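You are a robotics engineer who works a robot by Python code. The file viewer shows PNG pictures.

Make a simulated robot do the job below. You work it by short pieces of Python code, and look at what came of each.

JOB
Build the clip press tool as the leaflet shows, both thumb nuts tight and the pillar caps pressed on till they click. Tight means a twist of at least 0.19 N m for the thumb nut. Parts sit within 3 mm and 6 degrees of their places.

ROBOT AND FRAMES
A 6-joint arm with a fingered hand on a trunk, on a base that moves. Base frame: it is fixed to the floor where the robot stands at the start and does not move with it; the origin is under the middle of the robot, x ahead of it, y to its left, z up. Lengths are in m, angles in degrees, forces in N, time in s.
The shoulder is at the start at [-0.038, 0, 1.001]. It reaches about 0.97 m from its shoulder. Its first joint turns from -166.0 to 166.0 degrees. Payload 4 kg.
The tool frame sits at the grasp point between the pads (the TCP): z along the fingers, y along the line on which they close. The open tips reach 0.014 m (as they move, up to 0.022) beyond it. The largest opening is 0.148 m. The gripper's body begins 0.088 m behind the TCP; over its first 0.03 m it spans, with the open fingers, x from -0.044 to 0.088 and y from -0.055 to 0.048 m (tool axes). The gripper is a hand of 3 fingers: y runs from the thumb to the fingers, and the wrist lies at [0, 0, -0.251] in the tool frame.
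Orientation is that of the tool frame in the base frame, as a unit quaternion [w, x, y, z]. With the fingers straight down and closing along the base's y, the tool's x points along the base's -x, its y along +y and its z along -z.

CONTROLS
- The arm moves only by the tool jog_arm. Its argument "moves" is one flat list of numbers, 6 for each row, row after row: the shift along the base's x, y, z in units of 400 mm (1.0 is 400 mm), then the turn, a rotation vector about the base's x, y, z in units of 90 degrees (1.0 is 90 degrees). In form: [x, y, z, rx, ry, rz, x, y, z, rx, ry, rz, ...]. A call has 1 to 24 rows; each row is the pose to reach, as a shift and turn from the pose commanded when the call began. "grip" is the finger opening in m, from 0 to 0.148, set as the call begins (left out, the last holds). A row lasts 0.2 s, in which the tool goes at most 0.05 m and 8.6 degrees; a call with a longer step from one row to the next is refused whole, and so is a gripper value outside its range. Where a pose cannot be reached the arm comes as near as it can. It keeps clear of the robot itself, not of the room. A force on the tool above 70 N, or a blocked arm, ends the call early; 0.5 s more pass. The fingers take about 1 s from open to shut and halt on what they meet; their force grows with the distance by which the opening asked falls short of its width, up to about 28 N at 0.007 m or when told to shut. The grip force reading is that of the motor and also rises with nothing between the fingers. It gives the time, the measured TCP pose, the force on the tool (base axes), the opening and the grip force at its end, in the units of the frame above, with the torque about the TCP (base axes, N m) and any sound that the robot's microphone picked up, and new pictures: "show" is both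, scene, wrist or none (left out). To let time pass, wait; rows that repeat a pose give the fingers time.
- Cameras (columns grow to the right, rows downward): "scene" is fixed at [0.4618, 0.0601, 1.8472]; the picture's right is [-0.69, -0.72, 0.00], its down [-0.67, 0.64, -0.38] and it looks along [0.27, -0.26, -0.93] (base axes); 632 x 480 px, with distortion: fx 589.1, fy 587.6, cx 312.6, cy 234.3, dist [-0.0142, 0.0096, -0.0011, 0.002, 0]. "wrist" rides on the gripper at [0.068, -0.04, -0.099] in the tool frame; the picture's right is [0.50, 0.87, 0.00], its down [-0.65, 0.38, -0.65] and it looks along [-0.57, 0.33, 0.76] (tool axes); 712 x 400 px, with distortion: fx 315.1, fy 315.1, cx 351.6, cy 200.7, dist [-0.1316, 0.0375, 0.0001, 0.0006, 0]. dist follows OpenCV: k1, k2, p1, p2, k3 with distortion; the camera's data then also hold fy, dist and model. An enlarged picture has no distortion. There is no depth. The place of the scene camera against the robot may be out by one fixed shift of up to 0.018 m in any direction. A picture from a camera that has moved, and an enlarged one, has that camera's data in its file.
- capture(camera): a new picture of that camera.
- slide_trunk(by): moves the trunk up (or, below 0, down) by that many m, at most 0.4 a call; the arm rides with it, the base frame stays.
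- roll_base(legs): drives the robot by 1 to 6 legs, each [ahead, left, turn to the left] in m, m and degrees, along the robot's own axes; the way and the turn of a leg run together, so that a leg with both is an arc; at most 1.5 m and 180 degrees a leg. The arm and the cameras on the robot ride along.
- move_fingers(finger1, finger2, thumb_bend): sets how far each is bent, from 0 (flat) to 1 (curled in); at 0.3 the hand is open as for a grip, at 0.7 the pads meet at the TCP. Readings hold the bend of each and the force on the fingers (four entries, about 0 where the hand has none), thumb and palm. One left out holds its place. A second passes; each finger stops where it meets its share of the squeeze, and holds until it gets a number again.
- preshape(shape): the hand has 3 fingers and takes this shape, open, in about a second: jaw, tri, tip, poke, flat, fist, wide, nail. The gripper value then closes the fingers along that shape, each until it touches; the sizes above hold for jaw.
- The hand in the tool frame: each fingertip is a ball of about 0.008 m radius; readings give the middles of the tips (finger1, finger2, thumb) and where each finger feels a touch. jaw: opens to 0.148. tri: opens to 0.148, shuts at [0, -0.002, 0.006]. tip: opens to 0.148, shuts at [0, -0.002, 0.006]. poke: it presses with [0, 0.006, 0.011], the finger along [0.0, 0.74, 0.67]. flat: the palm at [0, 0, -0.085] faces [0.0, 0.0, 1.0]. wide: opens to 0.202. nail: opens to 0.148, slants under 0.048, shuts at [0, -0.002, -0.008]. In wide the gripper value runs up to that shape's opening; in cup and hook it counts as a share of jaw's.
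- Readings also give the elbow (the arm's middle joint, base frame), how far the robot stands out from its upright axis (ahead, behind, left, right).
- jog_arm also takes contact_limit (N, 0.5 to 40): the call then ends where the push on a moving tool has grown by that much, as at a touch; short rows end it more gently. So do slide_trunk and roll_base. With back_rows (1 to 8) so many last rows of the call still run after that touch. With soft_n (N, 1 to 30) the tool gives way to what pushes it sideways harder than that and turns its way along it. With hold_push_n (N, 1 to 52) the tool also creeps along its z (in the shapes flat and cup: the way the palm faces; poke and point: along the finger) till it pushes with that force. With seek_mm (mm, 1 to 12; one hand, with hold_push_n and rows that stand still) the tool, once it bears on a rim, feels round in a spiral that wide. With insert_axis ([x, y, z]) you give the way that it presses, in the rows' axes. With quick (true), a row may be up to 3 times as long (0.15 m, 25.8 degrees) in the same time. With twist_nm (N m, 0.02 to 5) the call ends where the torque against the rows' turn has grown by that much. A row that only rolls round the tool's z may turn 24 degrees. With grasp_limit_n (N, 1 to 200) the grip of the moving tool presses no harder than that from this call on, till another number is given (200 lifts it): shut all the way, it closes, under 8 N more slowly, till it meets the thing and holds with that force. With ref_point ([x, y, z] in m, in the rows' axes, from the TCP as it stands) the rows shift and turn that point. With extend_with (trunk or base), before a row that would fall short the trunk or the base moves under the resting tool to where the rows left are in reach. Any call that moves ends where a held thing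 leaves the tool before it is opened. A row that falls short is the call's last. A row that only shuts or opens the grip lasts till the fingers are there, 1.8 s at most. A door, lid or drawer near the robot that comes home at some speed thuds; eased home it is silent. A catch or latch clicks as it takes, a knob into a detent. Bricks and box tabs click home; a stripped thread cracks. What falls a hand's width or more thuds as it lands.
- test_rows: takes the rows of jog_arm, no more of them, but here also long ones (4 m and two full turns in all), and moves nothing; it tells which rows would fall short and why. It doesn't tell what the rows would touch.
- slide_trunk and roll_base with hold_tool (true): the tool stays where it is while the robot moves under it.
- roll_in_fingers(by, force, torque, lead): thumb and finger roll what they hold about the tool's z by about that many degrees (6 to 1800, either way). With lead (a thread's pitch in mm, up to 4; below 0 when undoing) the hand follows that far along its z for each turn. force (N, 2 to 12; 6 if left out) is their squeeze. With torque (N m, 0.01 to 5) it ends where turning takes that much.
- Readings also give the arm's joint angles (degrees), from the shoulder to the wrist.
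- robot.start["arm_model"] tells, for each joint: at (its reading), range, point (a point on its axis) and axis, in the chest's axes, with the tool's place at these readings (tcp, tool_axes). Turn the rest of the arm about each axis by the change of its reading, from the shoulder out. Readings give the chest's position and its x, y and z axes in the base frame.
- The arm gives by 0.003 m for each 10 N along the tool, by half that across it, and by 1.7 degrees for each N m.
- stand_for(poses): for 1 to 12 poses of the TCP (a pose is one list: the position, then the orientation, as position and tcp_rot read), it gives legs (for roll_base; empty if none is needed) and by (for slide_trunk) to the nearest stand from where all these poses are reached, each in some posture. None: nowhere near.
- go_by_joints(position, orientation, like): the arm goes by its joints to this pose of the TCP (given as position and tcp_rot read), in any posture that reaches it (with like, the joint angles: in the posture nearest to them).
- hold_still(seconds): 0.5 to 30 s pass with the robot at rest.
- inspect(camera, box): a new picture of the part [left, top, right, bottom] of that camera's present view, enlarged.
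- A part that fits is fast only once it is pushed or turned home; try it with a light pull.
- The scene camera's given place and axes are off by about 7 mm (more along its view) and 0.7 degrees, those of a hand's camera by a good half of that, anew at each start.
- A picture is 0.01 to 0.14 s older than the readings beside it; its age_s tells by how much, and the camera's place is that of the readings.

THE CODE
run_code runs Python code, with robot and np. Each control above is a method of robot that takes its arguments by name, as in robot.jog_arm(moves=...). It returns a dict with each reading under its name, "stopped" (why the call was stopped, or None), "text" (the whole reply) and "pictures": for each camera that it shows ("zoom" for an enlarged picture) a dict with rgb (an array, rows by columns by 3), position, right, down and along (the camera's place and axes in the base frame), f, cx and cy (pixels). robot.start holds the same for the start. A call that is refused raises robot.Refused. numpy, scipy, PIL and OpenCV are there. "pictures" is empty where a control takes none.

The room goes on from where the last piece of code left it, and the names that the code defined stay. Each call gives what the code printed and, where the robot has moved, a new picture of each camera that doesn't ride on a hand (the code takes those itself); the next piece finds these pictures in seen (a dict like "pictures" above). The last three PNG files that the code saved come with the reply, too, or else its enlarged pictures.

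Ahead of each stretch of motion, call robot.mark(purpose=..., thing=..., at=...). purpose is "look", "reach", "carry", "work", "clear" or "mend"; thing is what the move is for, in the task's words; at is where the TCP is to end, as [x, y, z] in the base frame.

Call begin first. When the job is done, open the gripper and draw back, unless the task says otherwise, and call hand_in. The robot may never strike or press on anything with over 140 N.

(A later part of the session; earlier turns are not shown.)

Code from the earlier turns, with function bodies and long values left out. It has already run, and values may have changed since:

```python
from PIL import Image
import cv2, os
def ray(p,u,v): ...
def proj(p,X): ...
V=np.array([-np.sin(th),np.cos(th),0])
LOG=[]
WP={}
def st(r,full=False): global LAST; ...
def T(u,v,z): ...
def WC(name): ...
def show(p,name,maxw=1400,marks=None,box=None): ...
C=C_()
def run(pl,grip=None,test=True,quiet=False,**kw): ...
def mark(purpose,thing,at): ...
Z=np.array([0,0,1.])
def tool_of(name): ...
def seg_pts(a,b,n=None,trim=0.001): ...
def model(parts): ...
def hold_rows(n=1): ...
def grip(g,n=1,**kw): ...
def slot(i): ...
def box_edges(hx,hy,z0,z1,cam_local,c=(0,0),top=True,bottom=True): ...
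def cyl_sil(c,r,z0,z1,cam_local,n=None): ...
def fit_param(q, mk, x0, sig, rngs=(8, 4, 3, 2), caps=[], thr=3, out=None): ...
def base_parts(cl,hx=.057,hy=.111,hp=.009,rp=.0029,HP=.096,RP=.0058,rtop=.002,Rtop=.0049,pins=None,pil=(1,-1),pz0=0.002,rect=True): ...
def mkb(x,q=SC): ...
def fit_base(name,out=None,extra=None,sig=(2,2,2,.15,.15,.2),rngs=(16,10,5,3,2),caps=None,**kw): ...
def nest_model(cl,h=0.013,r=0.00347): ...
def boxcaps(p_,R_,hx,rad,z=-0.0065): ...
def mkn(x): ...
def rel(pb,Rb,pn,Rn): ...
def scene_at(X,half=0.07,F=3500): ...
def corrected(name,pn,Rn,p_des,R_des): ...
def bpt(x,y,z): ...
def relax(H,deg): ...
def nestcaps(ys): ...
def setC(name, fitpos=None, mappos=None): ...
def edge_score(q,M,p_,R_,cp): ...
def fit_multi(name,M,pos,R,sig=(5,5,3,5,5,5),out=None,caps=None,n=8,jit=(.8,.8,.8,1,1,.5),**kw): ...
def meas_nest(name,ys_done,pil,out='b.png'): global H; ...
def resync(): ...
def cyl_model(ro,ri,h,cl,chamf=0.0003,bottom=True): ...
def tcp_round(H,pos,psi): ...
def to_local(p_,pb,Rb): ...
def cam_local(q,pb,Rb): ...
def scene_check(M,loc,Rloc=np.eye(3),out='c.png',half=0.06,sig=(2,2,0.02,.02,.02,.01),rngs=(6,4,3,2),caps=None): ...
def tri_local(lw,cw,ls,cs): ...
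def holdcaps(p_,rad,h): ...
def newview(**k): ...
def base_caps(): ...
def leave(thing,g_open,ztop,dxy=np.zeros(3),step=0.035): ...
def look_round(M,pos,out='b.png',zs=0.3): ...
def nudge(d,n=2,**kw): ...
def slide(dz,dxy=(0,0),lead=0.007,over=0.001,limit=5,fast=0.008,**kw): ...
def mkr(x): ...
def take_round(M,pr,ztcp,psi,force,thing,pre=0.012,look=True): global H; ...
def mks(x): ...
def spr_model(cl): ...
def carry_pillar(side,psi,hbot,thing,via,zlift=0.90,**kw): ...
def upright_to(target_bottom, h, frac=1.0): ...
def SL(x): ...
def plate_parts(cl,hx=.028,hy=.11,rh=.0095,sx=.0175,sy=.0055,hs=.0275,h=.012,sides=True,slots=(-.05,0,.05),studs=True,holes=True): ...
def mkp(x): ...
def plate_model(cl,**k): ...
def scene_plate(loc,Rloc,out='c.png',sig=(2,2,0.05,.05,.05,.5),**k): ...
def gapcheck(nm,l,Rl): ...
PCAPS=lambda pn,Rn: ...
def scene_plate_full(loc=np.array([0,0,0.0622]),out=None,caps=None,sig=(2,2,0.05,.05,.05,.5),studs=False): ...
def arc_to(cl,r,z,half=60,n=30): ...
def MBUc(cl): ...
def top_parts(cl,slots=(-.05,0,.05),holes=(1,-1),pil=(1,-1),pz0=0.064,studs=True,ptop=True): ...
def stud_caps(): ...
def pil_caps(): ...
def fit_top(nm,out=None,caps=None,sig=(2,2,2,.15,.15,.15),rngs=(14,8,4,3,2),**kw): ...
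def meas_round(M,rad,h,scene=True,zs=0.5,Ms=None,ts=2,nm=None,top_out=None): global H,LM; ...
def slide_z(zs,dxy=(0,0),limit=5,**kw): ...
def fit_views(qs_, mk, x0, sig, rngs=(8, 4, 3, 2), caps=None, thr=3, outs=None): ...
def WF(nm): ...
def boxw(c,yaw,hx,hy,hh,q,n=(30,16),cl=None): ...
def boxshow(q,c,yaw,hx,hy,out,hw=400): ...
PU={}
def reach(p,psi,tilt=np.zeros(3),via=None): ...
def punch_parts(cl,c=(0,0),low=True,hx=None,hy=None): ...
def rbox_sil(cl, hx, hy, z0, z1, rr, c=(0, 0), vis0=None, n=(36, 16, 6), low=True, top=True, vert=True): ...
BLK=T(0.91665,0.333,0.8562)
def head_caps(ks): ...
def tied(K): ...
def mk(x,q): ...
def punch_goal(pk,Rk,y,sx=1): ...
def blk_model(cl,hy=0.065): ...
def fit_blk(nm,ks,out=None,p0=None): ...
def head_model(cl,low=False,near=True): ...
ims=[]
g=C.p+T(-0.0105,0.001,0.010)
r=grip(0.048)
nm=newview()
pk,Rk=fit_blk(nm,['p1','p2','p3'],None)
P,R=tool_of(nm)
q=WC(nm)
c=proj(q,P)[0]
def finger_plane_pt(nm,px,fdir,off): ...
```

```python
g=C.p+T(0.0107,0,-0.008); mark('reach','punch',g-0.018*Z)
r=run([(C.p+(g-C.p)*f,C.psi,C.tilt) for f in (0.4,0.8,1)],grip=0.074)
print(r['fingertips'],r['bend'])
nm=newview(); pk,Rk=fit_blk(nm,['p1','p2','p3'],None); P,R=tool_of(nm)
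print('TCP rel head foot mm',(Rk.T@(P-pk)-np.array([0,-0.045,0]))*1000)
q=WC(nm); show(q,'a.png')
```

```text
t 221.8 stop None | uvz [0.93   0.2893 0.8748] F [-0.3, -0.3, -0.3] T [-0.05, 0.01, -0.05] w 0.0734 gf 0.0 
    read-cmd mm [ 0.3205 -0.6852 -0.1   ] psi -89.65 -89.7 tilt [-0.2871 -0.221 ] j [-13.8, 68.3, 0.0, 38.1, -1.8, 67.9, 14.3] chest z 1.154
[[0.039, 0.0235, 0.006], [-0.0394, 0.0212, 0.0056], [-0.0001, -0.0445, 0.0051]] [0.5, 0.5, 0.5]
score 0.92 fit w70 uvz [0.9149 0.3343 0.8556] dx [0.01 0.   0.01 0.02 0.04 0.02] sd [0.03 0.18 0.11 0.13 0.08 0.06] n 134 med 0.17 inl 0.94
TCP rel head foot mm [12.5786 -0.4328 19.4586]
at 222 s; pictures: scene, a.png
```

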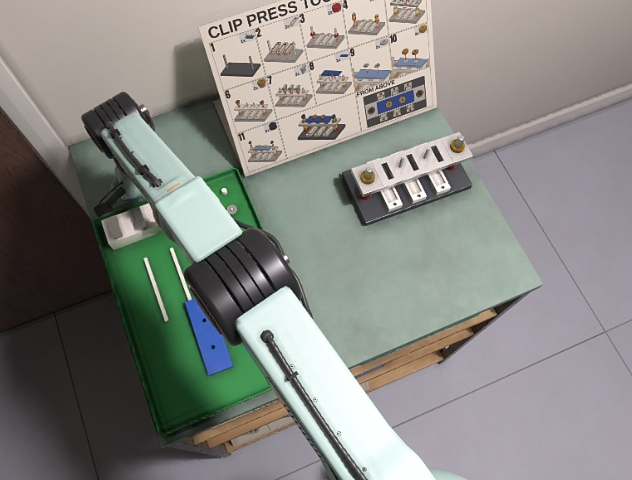

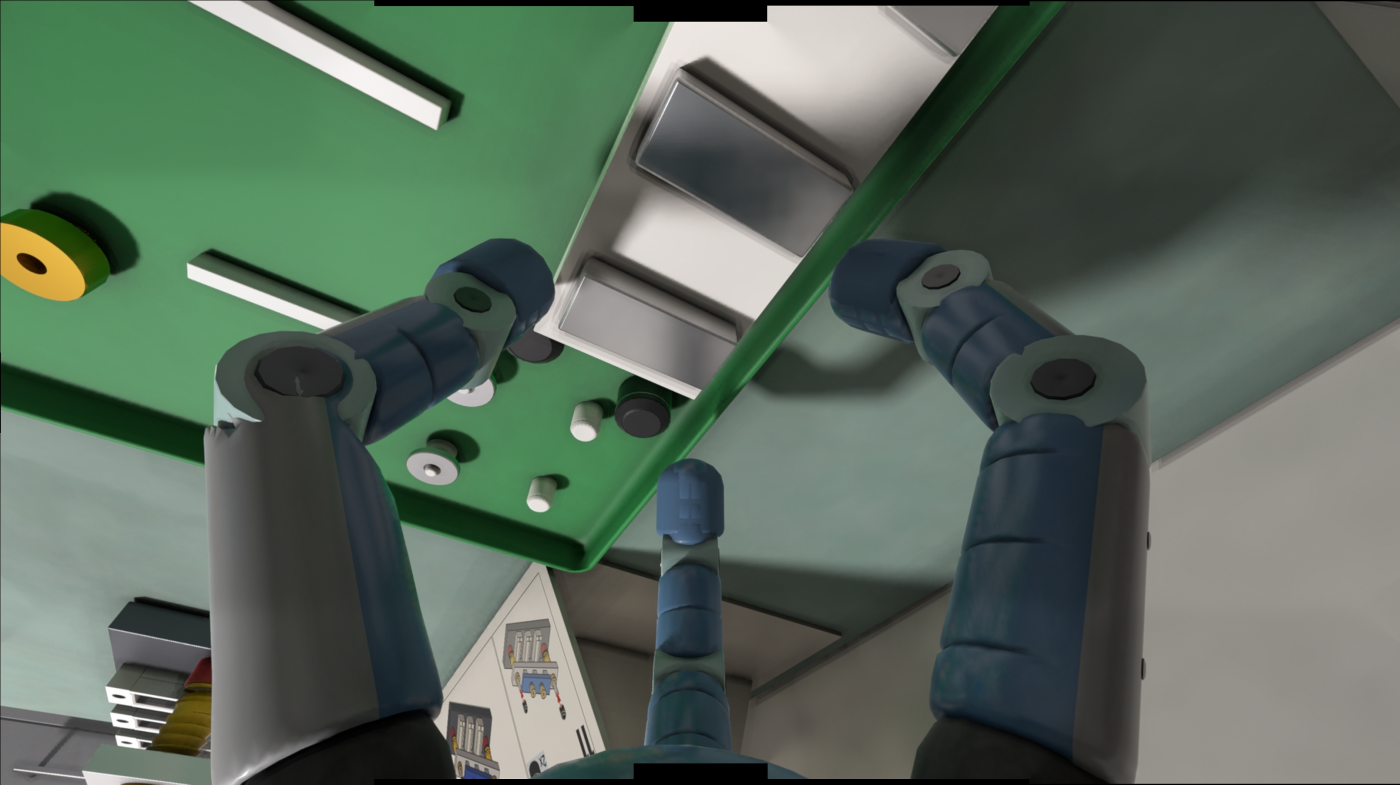

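```python
g=C.p+T(-0.0046,0.0004,0.003); mark('reach','punch',g-0.008*Z)
r=run([(C.p+(g-C.p)*f,C.psi,C.tilt) for f in (0.6,1)],grasp_limit_n=5)
r=st(robot.move_fingers(finger1=0.625,finger2=0.625,thumb_bend=0.52)); print(r['fingertips'],r['bend'],r['finger forces'],r['shape'])
nm=newview(); pk,Rk=fit_blk(nm,['p1','p2','p3'],None); P,R=tool_of(nm)
print('TCP rel head foot mm',(Rk.T@(P-pk)-np.array([0,-0.045,0]))*1000)
q=WC(nm); show(q,'a.png')
```

```text
t 222.6 stop None | uvz [0.9249 0.2895 0.8773] F [0.1, 0.9, 0.5] T [0.0, 0.05, -0.02] w 0.0733 gf 0.1 
    read-cmd mm [-0.2229 -0.8719 -0.6   ] psi -89.81 -89.7 tilt [-0.2566 -0.3796] j [-13.9, 66.5, 0.0, 41.3, -1.9, 66.4, 14.5] chest z 1.1541
t 223.8 stop None | uvz [0.9248 0.2895 0.8774] F [-0.9, -0.7, -0.6] T [0.01, 0.0, 0.01] w 0.0535 gf 0.2 
[[0.0319, 0.0185, 0.0064], [-0.0318, 0.0177, 0.0071], [0.0002, -0.0409, 0.0057]] [0.54, 0.54, 0.52] [0.1, 0.0, 0.0, 0.0, 0.0, 0.1] fingers
score 0.95 fit w71 uvz [0.9163 0.3351 0.8564] dx [0.   0.   0.01 0.   0.02 0.01] sd [0.04 0.19 0.12 0.13 0.08 0.06] n 129 med 0.14 inl 0.98
TCP rel head foot mm [ 7.8763  0.1196 22.6761]
at 224 s; pictures: scene, a.png
```

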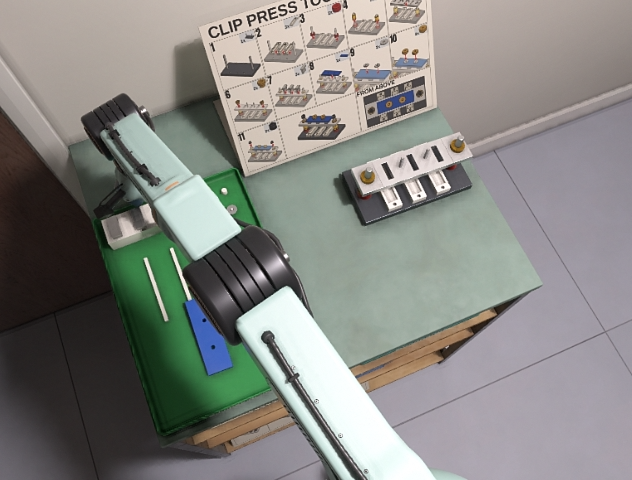

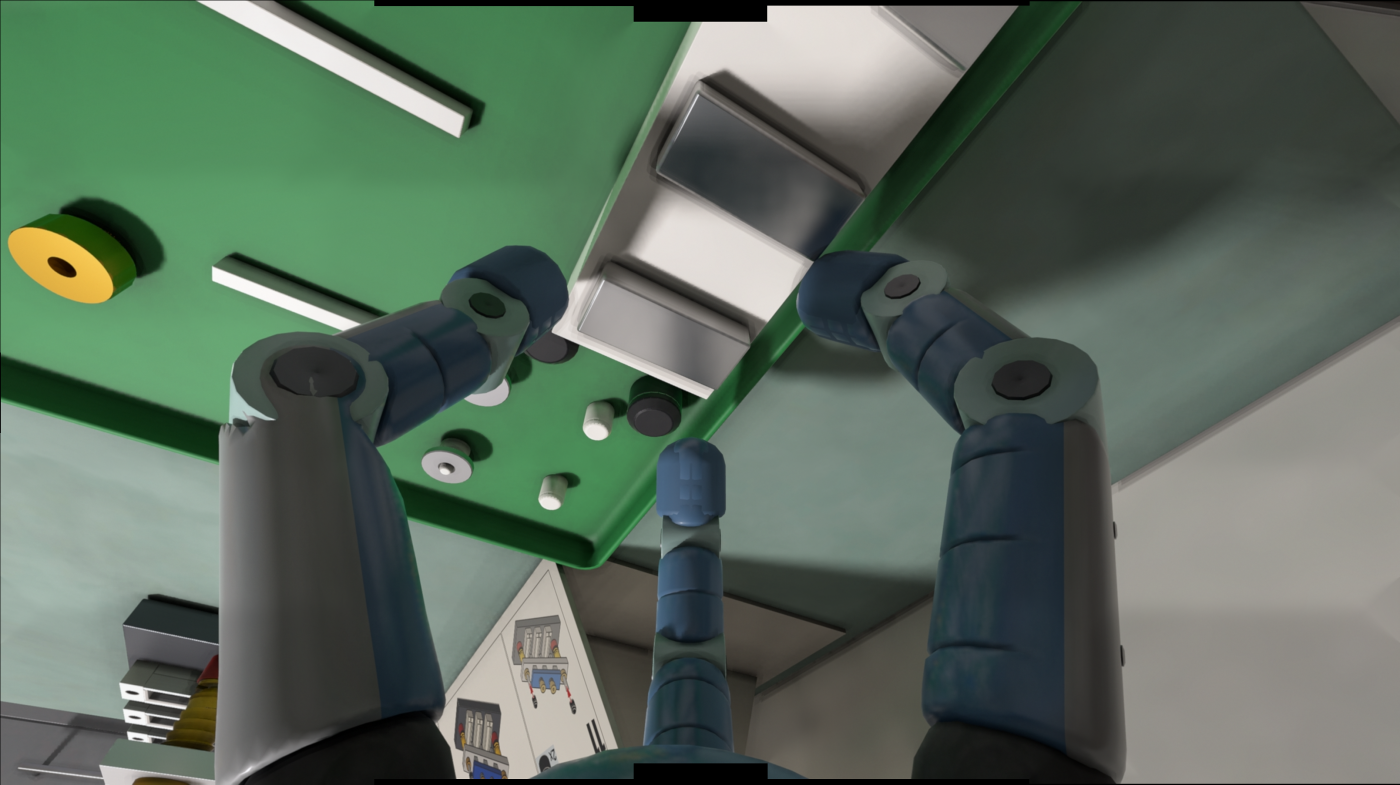

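```python
r=robot.capture(camera='wrist'); print({k:v for k,v in r.items() if k not in('pictures',)})
```

```text
{'stopped': None, 'text': 'taken', 'taken': ''}
at 224 s; pictures: none, as the robot has not moved
```

```python
r=st(robot.move_fingers(finger1=0.625,finger2=0.625)); print(r['fingertips'],r['bend'],r['finger forces'],r['shape']); print(r['text'][:600])
```

```text
t 225.1 stop None | uvz [0.9249 0.2895 0.8774] F [-1.2, -0.4, 0.1] T [-0.04, -0.02, 0.01] w 0.0444 gf 0.1 
[[0.0226, 0.0128, 0.0071], [-0.0212, 0.0124, 0.0058], [0.0002, -0.0409, 0.0057]] [0.6, 0.61, 0.52] [0.0, 0.0, 0.0, 0.0, 0.0, 0.0] fingers
t: 225.1
position: [0.9664, -0.073, 0.8774]
tcp_rot: [0.004, 0.826, 0.564, 0.0]
contact_force: [-1.2, -0.4, 0.1]
mean force: [-0.14, -0.33, 0.04]
ft_torque: [-0.04, -0.02, 0.01]
gripper_width: 0.0444
grasp_force: 0.1
shape: fingers
bend: [0.6, 0.61, 0.52]
finger forces: [0.0, 0.0, 0.0, 0.0, 0.0, 0.0]
fingertips: [[0.0226, 0.0128, 0.0071], [-0.0212, 0.0124, 0.0058], [0.0002, -0.0409, 0.0057]]
joint angles: [-13.9, 66.5, 0.0, 41.3, -1.9, 66.5, 14.5]
elbow: [0.6374, -0.0306, 1.2328]
trunk travel left (down, up): [-0.3, 0.017]
robot x, y, heading: [0.2863, 0.0169, -21.7]
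stands out: [0.714, 0.26,
at 225 s; pictures: scene
```

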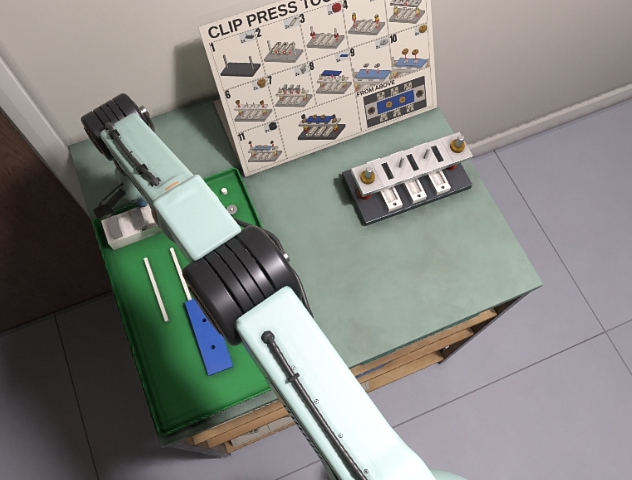

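```python
r=run([(C.p-dz*1e-3*Z,C.psi,C.tilt) for dz in (3,5.5,6.5,7.3,8.0,8.7,9.3)],contact_limit=2)
print(r['fingertips'],r['finger forces'],r.get('touch'))
nm=newview(); pk,Rk=fit_blk(nm,['p1','p2','p3'],None); P,R=tool_of(nm)
print('TCP rel head foot mm',(Rk.T@(P-pk)-np.array([0,-0.045,0]))*1000)
q=WC(nm); c=proj(q,P)[0]; show(q,'a.png',box=(c[0]-550,c[1]-450,c[0]+400,c[1]+250))
```

```text
t 227.4 stop stopped in row 7: the force on the tool changed by as much as was asked; the commanded pose now lies on the row's line, as far along as the tool got | uvz [0.9254 0.2901 0.8709] F [1.3, -0.1, 1.1] T [0.01, -0.04, 0.01] w 0.0415 gf 0.7 
    stopped in row 7: the force on the tool changed by as much as was asked; the commanded pose now lies on the row's line, as far along as the tool got
[[0.0203, 0.0109, 0.006], [-0.0185, 0.0117, 0.0064], [0.0002, -0.0409, 0.0057]] [1.7, 0.2, 0.1, 0.1, 0.0, 0.0] [[0.0198, 0.0092, 0.0161], None, None]
score 0.96 fit w72 uvz [0.916  0.3342 0.8554] dx [ 0.    0.04  0.02 -0.01  0.03  0.02] sd [0.03 0.24 0.14 0.15 0.07 0.06] n 117 med 0.15 inl 0.99
TCP rel head foot mm [ 8.5694  0.4496 15.2944]
at 227 s; pictures: scene, a.png
```

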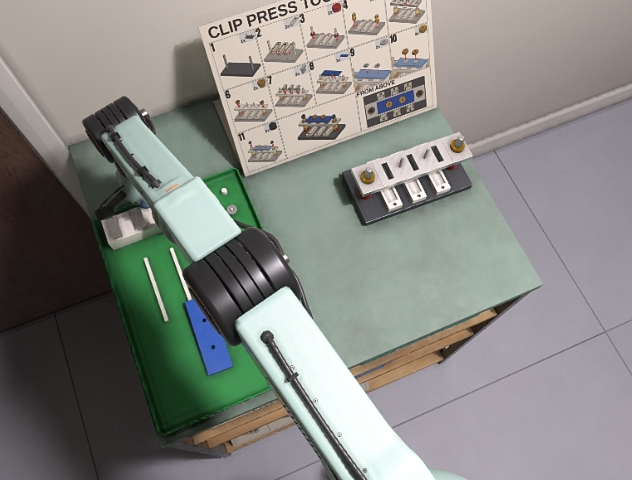

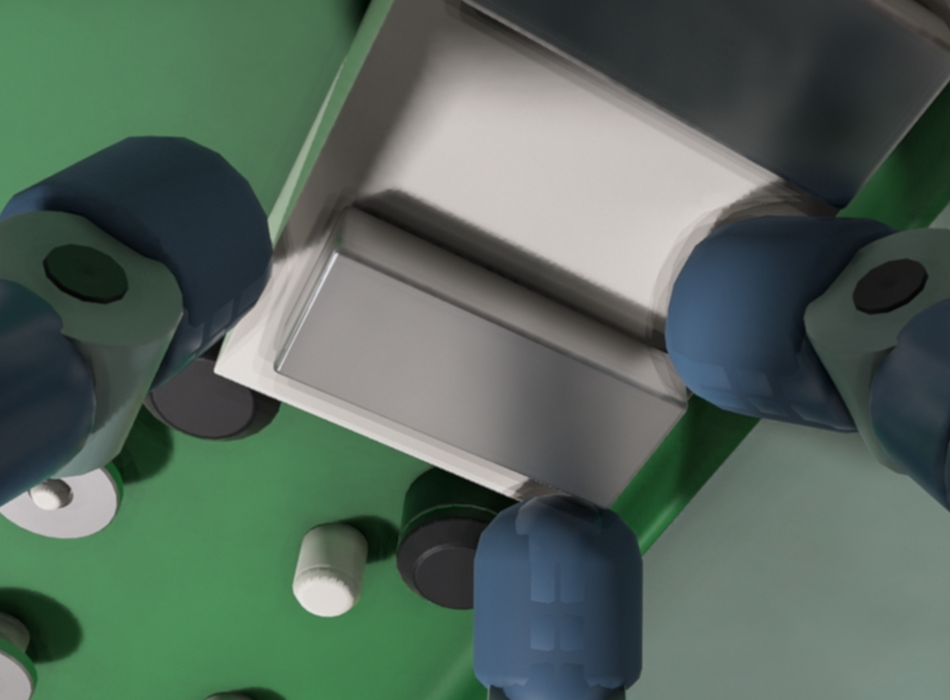

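```python
resync()
r=st(robot.move_fingers(finger1=0.69,finger2=0.69,thumb_bend=0.59)); print(r['fingertips'],r['bend'],r['finger forces'],r.get('touch'))
def head_view(K,out,y=-0.045,dz=0.0,ks=('p1','p2','p3')):
    a_,b_=fit_blk(K,ks); q=WC(K); c=a_+b_@np.array([0,y,0.009+dz]); P,R=tool_of(K); print('TCP rel head foot mm',(b_.T@(P-a_)-np.array([0,y,0]))*1000)
    gx,gy=np.meshgrid(np.linspace(-0.032,0.032,1000),np.linspace(0.030,-0.018,750))
    X=c+np.stack([gx.ravel(),gy.ravel(),0*gx.ravel()],1)@b_.T; px=proj(q,X).astype(np.float32)
    im=cv2.remap(q['rgb'],px[:,0].reshape(gx.shape),px[:,1].reshape(gx.shape),cv2.INTER_CUBIC)
    f=lambda x,y:(int((x+0.032)/0.064*999),int((0.030-y)/0.048*749))
    cv2.rectangle(im,f(-.021,.009),f(.021,-.009),(255,0,255),1); Image.fromarray(im).save(out); return a_,b_
nm=newview(); head_view(nm,'a.png')
```

```text
t 228.7 stop None | uvz [0.9238 0.2906 0.8718] F [-3.5, 2.1, 2.7] T [0.05, 0.01, -0.03] w 0.032 gf 4.3 
[[0.0162, 0.0096, 0.0072], [-0.0171, 0.0101, 0.0065], [-0.0006, -0.0339, 0.0064]] [0.64, 0.64, 0.57] [2.5, 0.4, 0.0, 0.0, 4.3, 0.0] [[0.017, 0.0071, 0.0156], [-0.0106, 0.0092, 0.0075], [0.0003, -0.0278, 0.0064]]
score 0.95 fit w73 uvz [0.9154 0.3344 0.8556] dx [ 0.01 -0.    0.02  0.    0.04  0.02] sd [0.04 3.   0.14 0.15 0.07 0.06] n 105 med 0.12 inl 0.99
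TCP rel head foot mm [ 7.5213  1.2379 15.5115]
at 229 s; pictures: scene, a.png
```

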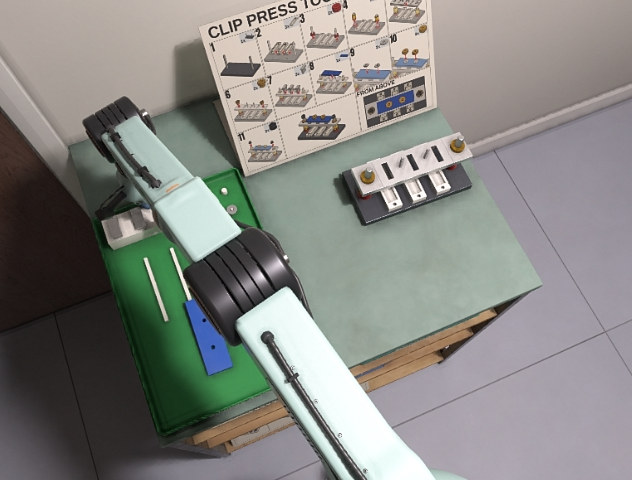

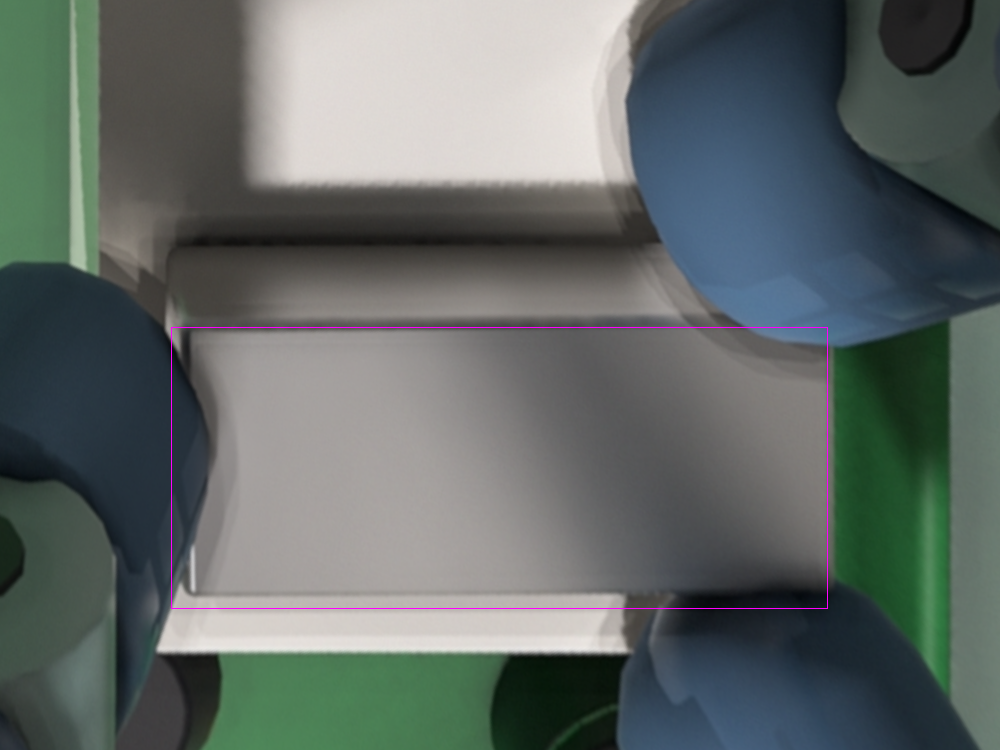

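```python
r=run([(C.p+0.0004*Z,C.psi,C.tilt)],grasp_limit_n=10); print(r['fingertips'],r['bend'],r['finger forces'],r.get('touch'))
r=st(robot.move_fingers(finger1=0.661,finger2=0.661,thumb_bend=0.562)); print(r['fingertips'],r['bend'],r['finger forces'],r.get('touch'))
nm=newview(); head_view(nm,'a.png')
```

```text
t 229.4 stop None | uvz [0.9224 0.2902 0.8711] F [-5.1, 2.7, 2.9] T [-0.03, -0.04, -0.01] w 0.0279 gf 5.2 
    read-cmd mm [-3.0453  0.0797 -0.2   ] psi -89.81 -89.81 tilt [-0.1283 -0.1898] j [-13.9, 67.2, 0.0, 41.1, -1.8, 66.1, 14.6] chest z 1.1551
[[0.0162, 0.0096, 0.0072], [-0.0177, 0.0089, 0.0066], [0.0001, -0.0287, 0.0062]] [0.64, 0.64, 0.58] [1.6, 2.4, 0.0, 0.1, 6.6, 0.1] [[0.0169, 0.0059, 0.0168], [-0.0139, 0.0092, 0.0138], [-0.0007, -0.0245, 0.006]]
t 230.4 stop None | uvz [0.9254 0.2895 0.8721] F [-1.3, 0.7, 0.6] T [0.01, 0.0, 0.03] w 0.0279 gf 5.7 
[[0.0155, 0.0074, 0.007], [-0.014, 0.0081, 0.0062], [0.0005, -0.0332, 0.0055]] [0.65, 0.66, 0.56] [5.9, 4.7, 0.0, 0.0, 1.0, 0.1] [[0.0113, 0.0083, 0.01], [-0.0084, 0.0069, 0.0077], [-0.0005, -0.0264, 0.006]]
score 0.93 fit w74 uvz [0.919  0.3345 0.8575] dx [-0.01  0.06  0.04 -0.01  0.02  0.02] sd [0.04 0.22 0.14 0.14 0.08 0.06] n 118 med 0.14 inl 0.95
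TCP rel head foot mm [ 5.198  -0.0701 15.8393]
at 230 s; pictures: scene, a.png
```

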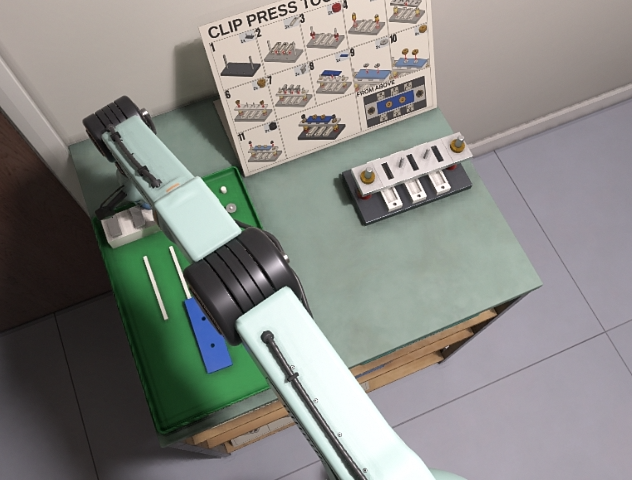

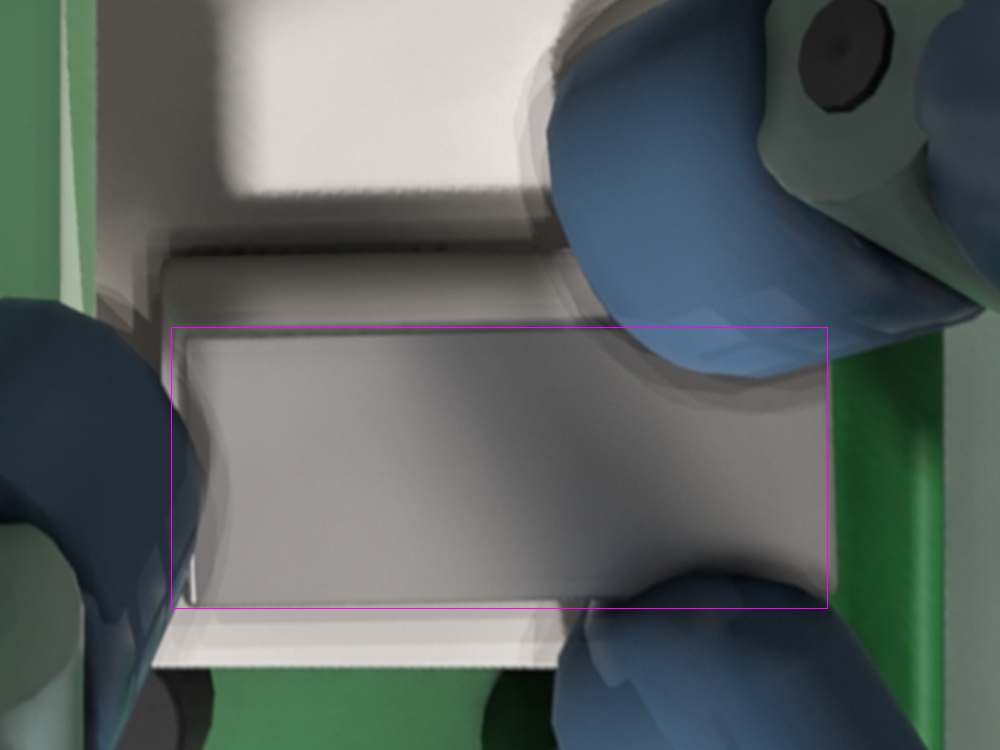

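```python
resync(); mark('carry','punch',bpt(0.006,-0.05,0.078))
r=run([(C.p+dz*1e-3*Z,C.psi,C.tilt) for dz in (1.5,4,7,10)],contact_limit=6)
print(r['fingertips'],r['finger forces'],r.get('touch'))
nm=newview(); head_view(nm,'a.png',dz=0.010)
q=WC(nm); P,R=tool_of(nm); c=proj(q,P)[0]; show(q,'b.png',box=(c[0]-550,c[1]-450,c[0]+400,c[1]+250))
```

```text
t 231.6 stop None | uvz [0.9245 0.2901 0.8804] F [-0.4, -0.2, -2.3] T [0.04, 0.01, -0.03] w 0.0261 gf 2.2 
    read-cmd mm [-0.8903  0.6144 -1.7   ] psi -89.65 -89.81 tilt [-0.2871 -0.221 ] j [-13.9, 66.5, 0.0, 41.1, -1.8, 66.7, 14.5] chest z 1.1558
[[0.0149, 0.0074, 0.0074], [-0.0116, 0.0087, 0.0054], [0.0002, -0.0314, 0.005]] [3.1, 3.0, 0.1, 0.1, 0.1, 0.1] [[0.0099, 0.0111, 0.0149], [-0.0083, 0.0117, 0.0134], None]
score 0.86 fit w75 uvz [0.919  0.3318 0.8556] dx [ 0.    0.01 -0.   -0.    0.02  0.01] sd [0.05 0.5  0.14 0.14 0.09 0.06] n 121 med 0.13 inl 0.9
TCP rel head foot mm [ 4.8669  2.1625 23.7292]
at 232 s; pictures: scene, a.png, b.png
```

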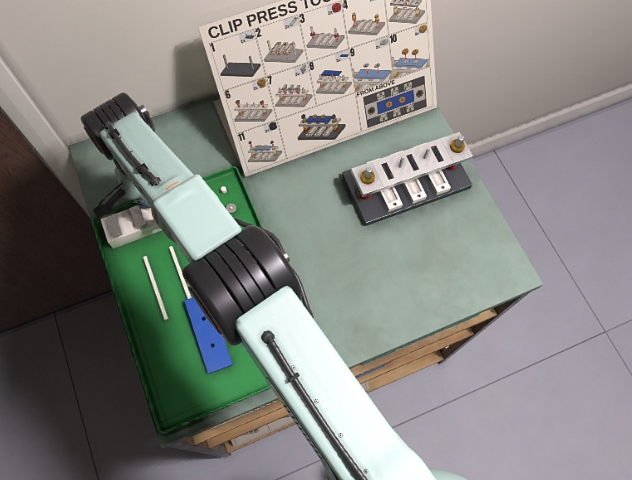

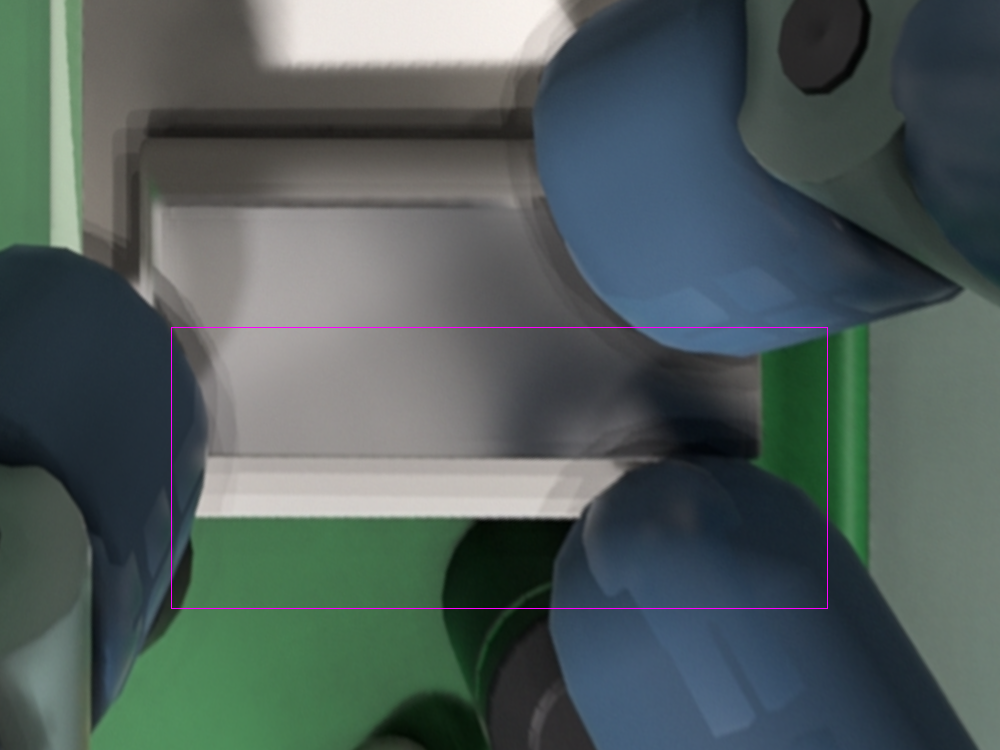

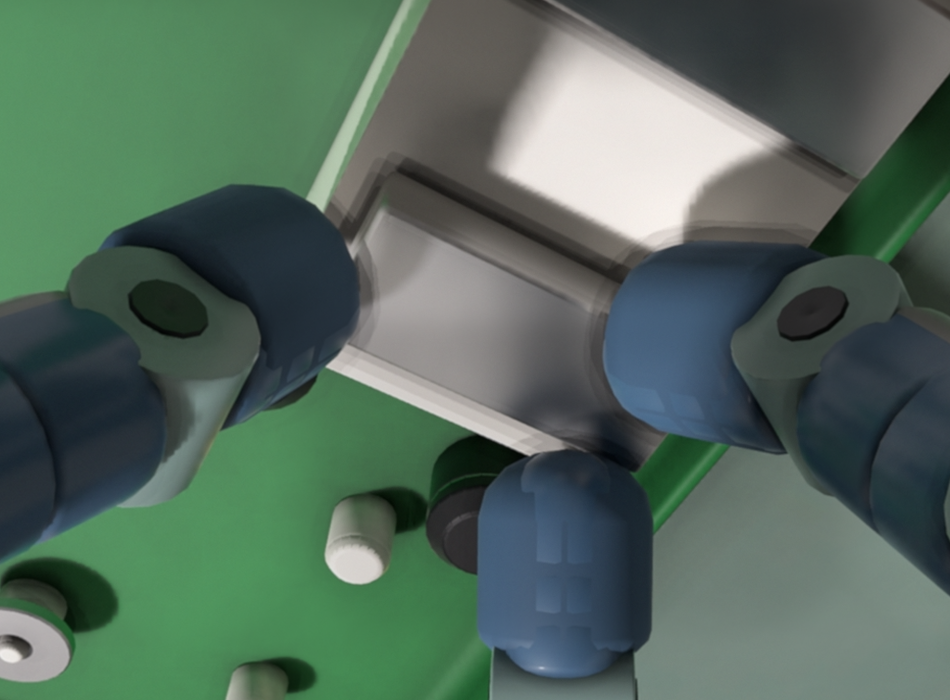

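```python
mark('mend','punch',C.p-0.008*Z)
r=st(robot.move_fingers(finger1=0.618,finger2=0.618,thumb_bend=0.53)); print(r['fingertips'],r['bend'],r['finger forces'])
resync()
TL=-7*V
r=run([(C.p+T(0,0,-0.001*f),-89.7,C.tilt+(TL-C.tilt)*f) for f in (0.55,1)],grasp_limit_n=20,contact_limit=3)
nm=newview(); BLK=BLK+T(0.0025,0,0)
for k in PU: PU[k]=(PU[k][0]+T(0.0025,0,0),PU[k][1])
pk,Rk=head_view(nm,'a.png'); P,R=tool_of(nm)
print('tips rel head foot',((P+np.array(r['fingertips'])@R.T-pk)@Rk-np.array([0,-0.045,0]))*1000)
show(WC(nm),'b.png')
```

```text
t 232.6 stop None | uvz [0.924  0.2893 0.8807] F [0.8, -0.1, -0.4] T [-0.01, 0.02, -0.01] w 0.0398 gf 0.1 
[[0.0207, 0.0112, 0.0063], [-0.0193, 0.0114, 0.0061], [-0.0004, -0.0398, 0.0061]] [0.62, 0.62, 0.53] [0.0, 0.0, 0.0, 0.1, 0.1, 0.0]
t 233.4 stop None | uvz [0.9247 0.29   0.8807] F [-0.2, -0.1, -0.6] T [-0.01, 0.0, 0.01] w 0.0413 gf 0.1 
    read-cmd mm [0.7253 0.6115 1.    ] psi -89.77 -89.7 tilt [-0.1038 -6.7097] j [-14.5, 60.2, 0.0, 55.0, -4.0, 52.9, 16.5] chest z 1.1559
score 0.93 fit w76 uvz [0.9188 0.3351 0.8568] dx [-0.    0.09  0.06 -0.    0.06  0.04] sd [0.05 0.23 0.15 0.14 0.08 0.07] n 115 med 0.16 inl 0.95
TCP rel head foot mm [ 4.9996  0.3663 22.9788]
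tips rel head foot [[ 17.8889  21.4622  17.6393]
 [ 17.4515 -21.3357  19.2398]
 [-33.8072   0.2822  12.2345]]
at 233 s; pictures: scene, a.png, b.png
```

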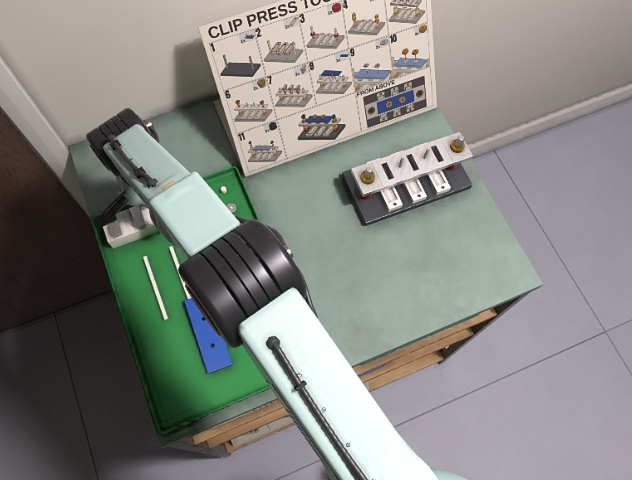

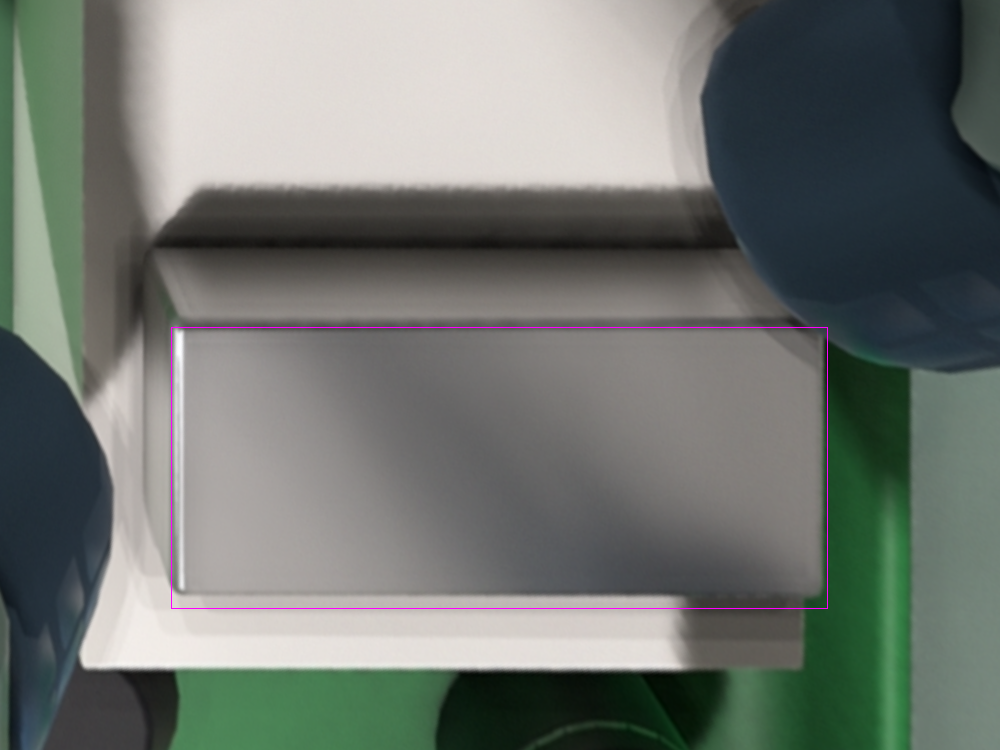

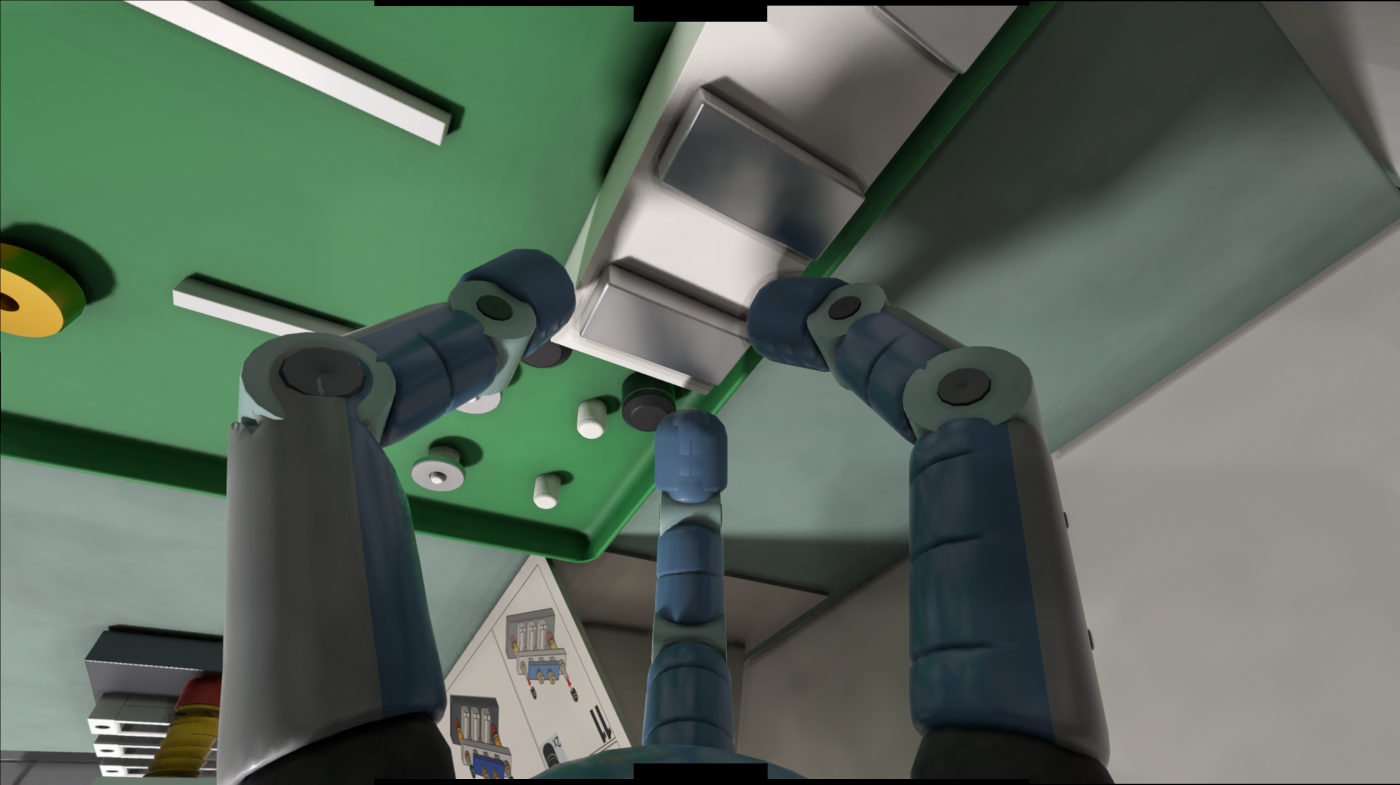

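```python
r=run([(C.p+T(-0.0005,0,-dz*1e-3),C.psi,C.tilt) for dz in (3,5.5,6.6,7.3)],contact_limit=2)
nm=newview(); pk,Rk=head_view(nm,'a.png'); P,R=tool_of(nm)
print('tips rel head foot',((P+np.array(r['fingertips'])@R.T-pk)@Rk-np.array([0,-0.045,0]))*1000,r['finger forces'],r.get('touch'))
```

```text
t 234.5 stop None | uvz [0.9239 0.2896 0.8729] F [-0.6, 0.4, 0.8] T [0.02, 0.0, -0.01] w 0.0413 gf 0.1 
    read-cmd mm [0.3891 0.2787 0.5   ] psi -89.77 -89.7 tilt [-0.1038 -6.7097] j [-14.4, 60.6, 0.0, 55.2, -4.0, 52.2, 16.5] chest z 1.1559
score 0.89 fit w77 uvz [0.9193 0.3359 0.8555] dx [-0.01  0.04  0.04 -0.    0.03  0.04] sd [0.05 0.25 0.15 0.15 0.08 0.07] n 111 med 0.17 inl 0.89
TCP rel head foot mm [ 4.1837 -0.3393 16.0393]
tips rel head foot [[ 17.0619  20.7695  10.7244]
 [ 16.6432 -22.0308  12.2639]
 [-34.6276  -0.4244   5.3114]] [0.1, 0.1, 0.0, 0.1, 0.0, 0.0] None
at 235 s; pictures: scene, a.png
```

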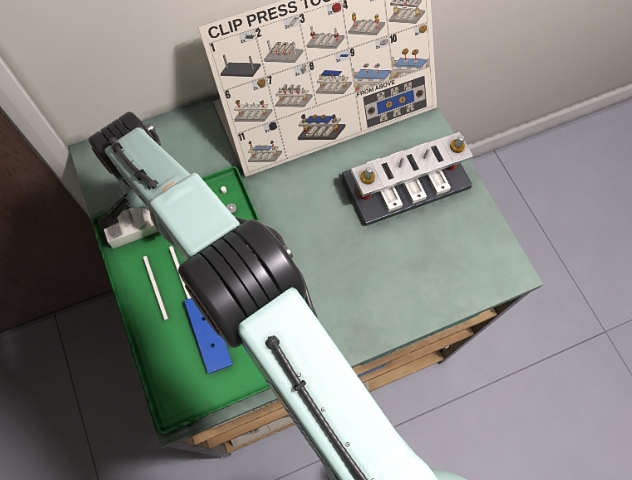

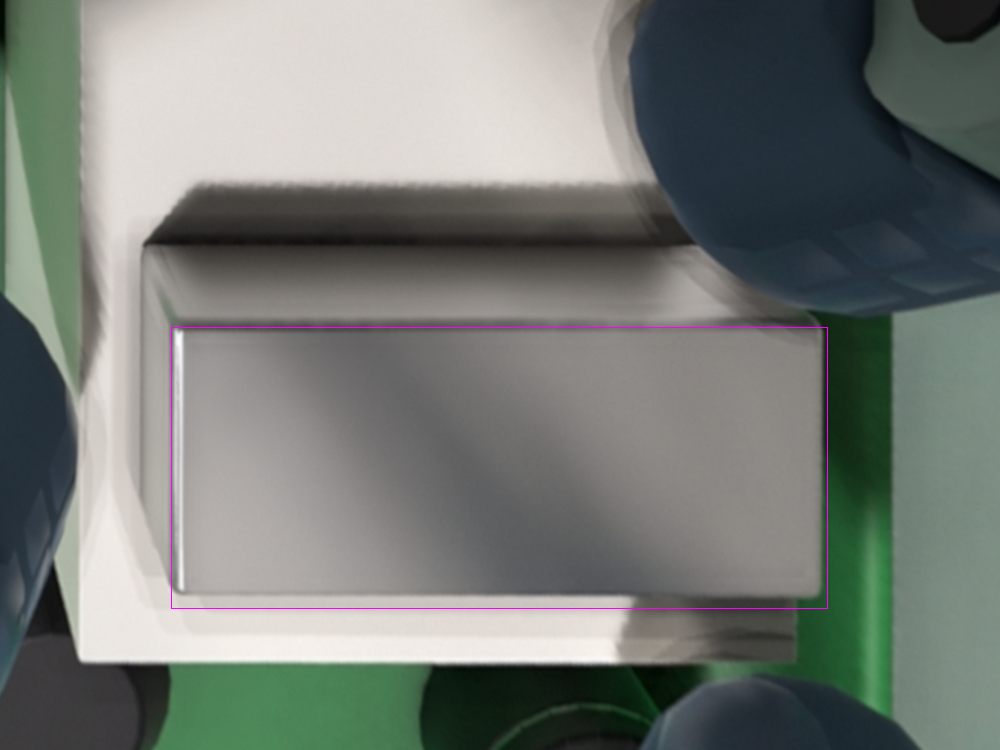

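```python
r=st(robot.move_fingers(finger1=0.68,finger2=0.68,thumb_bend=0.572)); print(r['fingertips'],r['bend'],r['finger forces'],r.get('touch')); print([l for l in r['text'].split('\n') if 'mean' in l])
nm=newview(); pk,Rk=head_view(nm,'a.png'); P,R=tool_of(nm)
def relb(x): return (((P+np.array(x)@R.T-pk)@Rk-np.array([0,-0.045,0]))*1000).round(1)
print('tips',relb(r['fingertips'])); print('touch',[relb(t) if t else None for t in r['touch']])
```

```text
t 235.8 stop None | uvz [0.9239 0.2892 0.8733] F [-0.2, -0.1, 1.0] T [0.03, -0.05, -0.03] w 0.0274 gf 9.4 
[[0.0166, 0.0068, 0.0087], [-0.013, 0.0074, 0.0067], [0.0, -0.0334, 0.0058]] [0.64, 0.66, 0.56] [6.7, 7.2, 0.1, 0.0, 4.6, 0.0] [[0.0097, 0.0072, 0.0091], [-0.0083, 0.0061, 0.0094], [0.001, -0.0267, 0.0064]]
['mean force: [0.04, 0.23, 0.5]']
score 0.91 fit w78 uvz [0.9193 0.3344 0.8556] dx [-0.01 -0.    0.05 -0.    0.03  0.04] sd [0.06 3.   0.15 0.15 0.08 0.07] n 104 med 0.18 inl 0.95
TCP rel head foot mm [ 4.308   0.8172 16.3998]
tips [[ 12.2  17.4   8.6]
 [ 12.3 -12.2  10.6]
 [-28.2   1.1   6.7]]
touch [array([12.6, 10.5,  8.2]), array([11.4, -7.5,  7.8]), array([-21.4,   2.1,   6.9])]
at 236 s; pictures: scene, a.png
```

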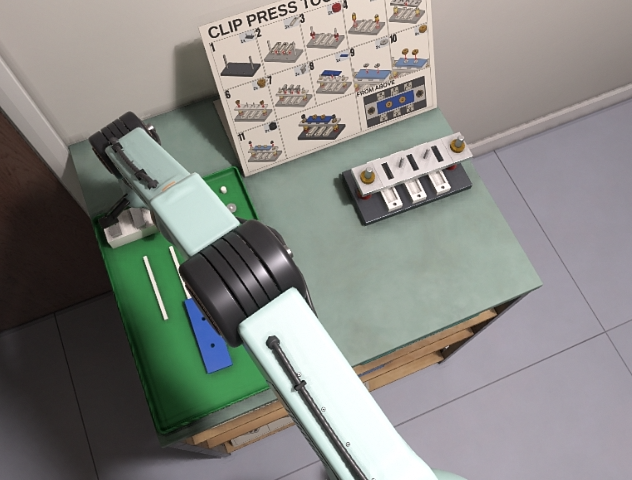

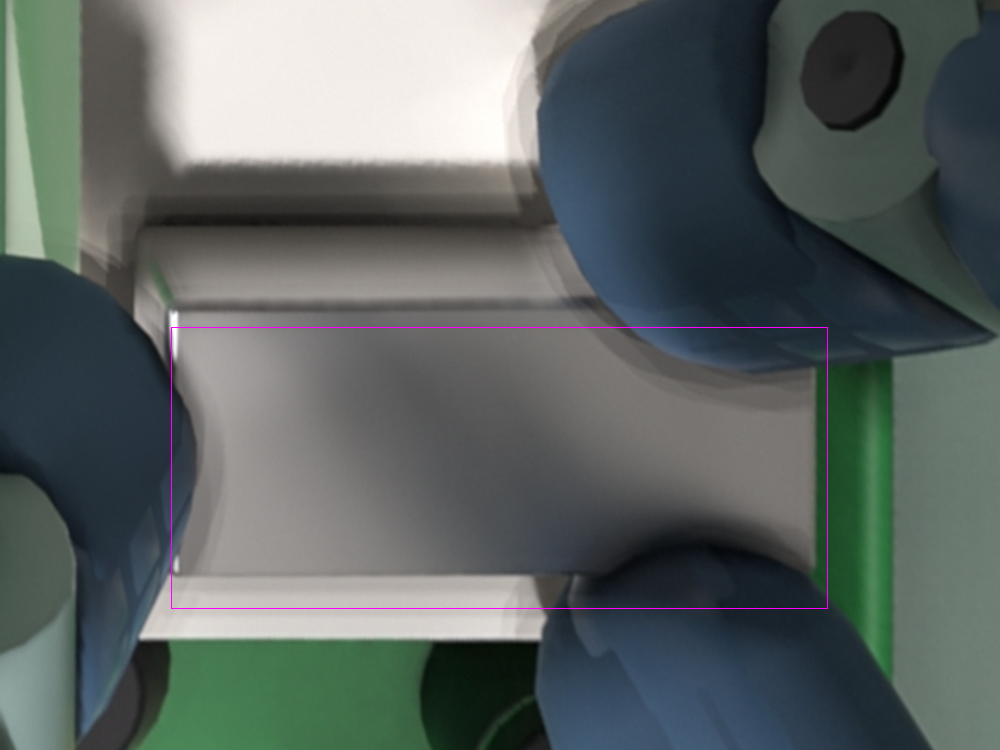

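```python
mark('carry','punch',bpt(0.004,-0.05,0.078))
r=run([(C.p+dz*1e-3*Z,C.psi,C.tilt) for dz in (1.2,3,6,9,12)],contact_limit=6)
print(r['fingertips'],r['finger forces'],r.get('touch'))
nm=newview(); head_view(nm,'a.png',dz=0.012)
q=WC(nm); P,R=tool_of(nm); c=proj(q,P)[0]; show(q,'b.png',box=(c[0]-550,c[1]-450,c[0]+400,c[1]+250))
```

```text
t 237.4 stop stopped in row 5: the held thing left the tool; the commanded pose is now the measured one | uvz [0.9258 0.2902 0.8842] F [0.1, -0.9, 0.7] T [0.01, -0.01, 0.01] w 0.021 gf 0.1 
    stopped in row 5: the held thing left the tool; the commanded pose is now the measured one
[[0.0057, 0.0028, 0.0035], [-0.0092, 0.0065, 0.0054], [-0.0001, -0.0315, 0.0067]] [0.1, 0.0, 0.0, 0.0, 0.1, 0.1] None
score 0.96 fit w79 uvz [0.9189 0.3349 0.8565] dx [0.   0.   0.01 0.01 0.02 0.01] sd [0.06 3.   0.12 0.13 0.09 0.07] n 122 med 0.13 inl 0.98
TCP rel head foot mm [ 4.3275  0.5148 27.9088]
at 237 s; pictures: scene, a.png, b.png
```

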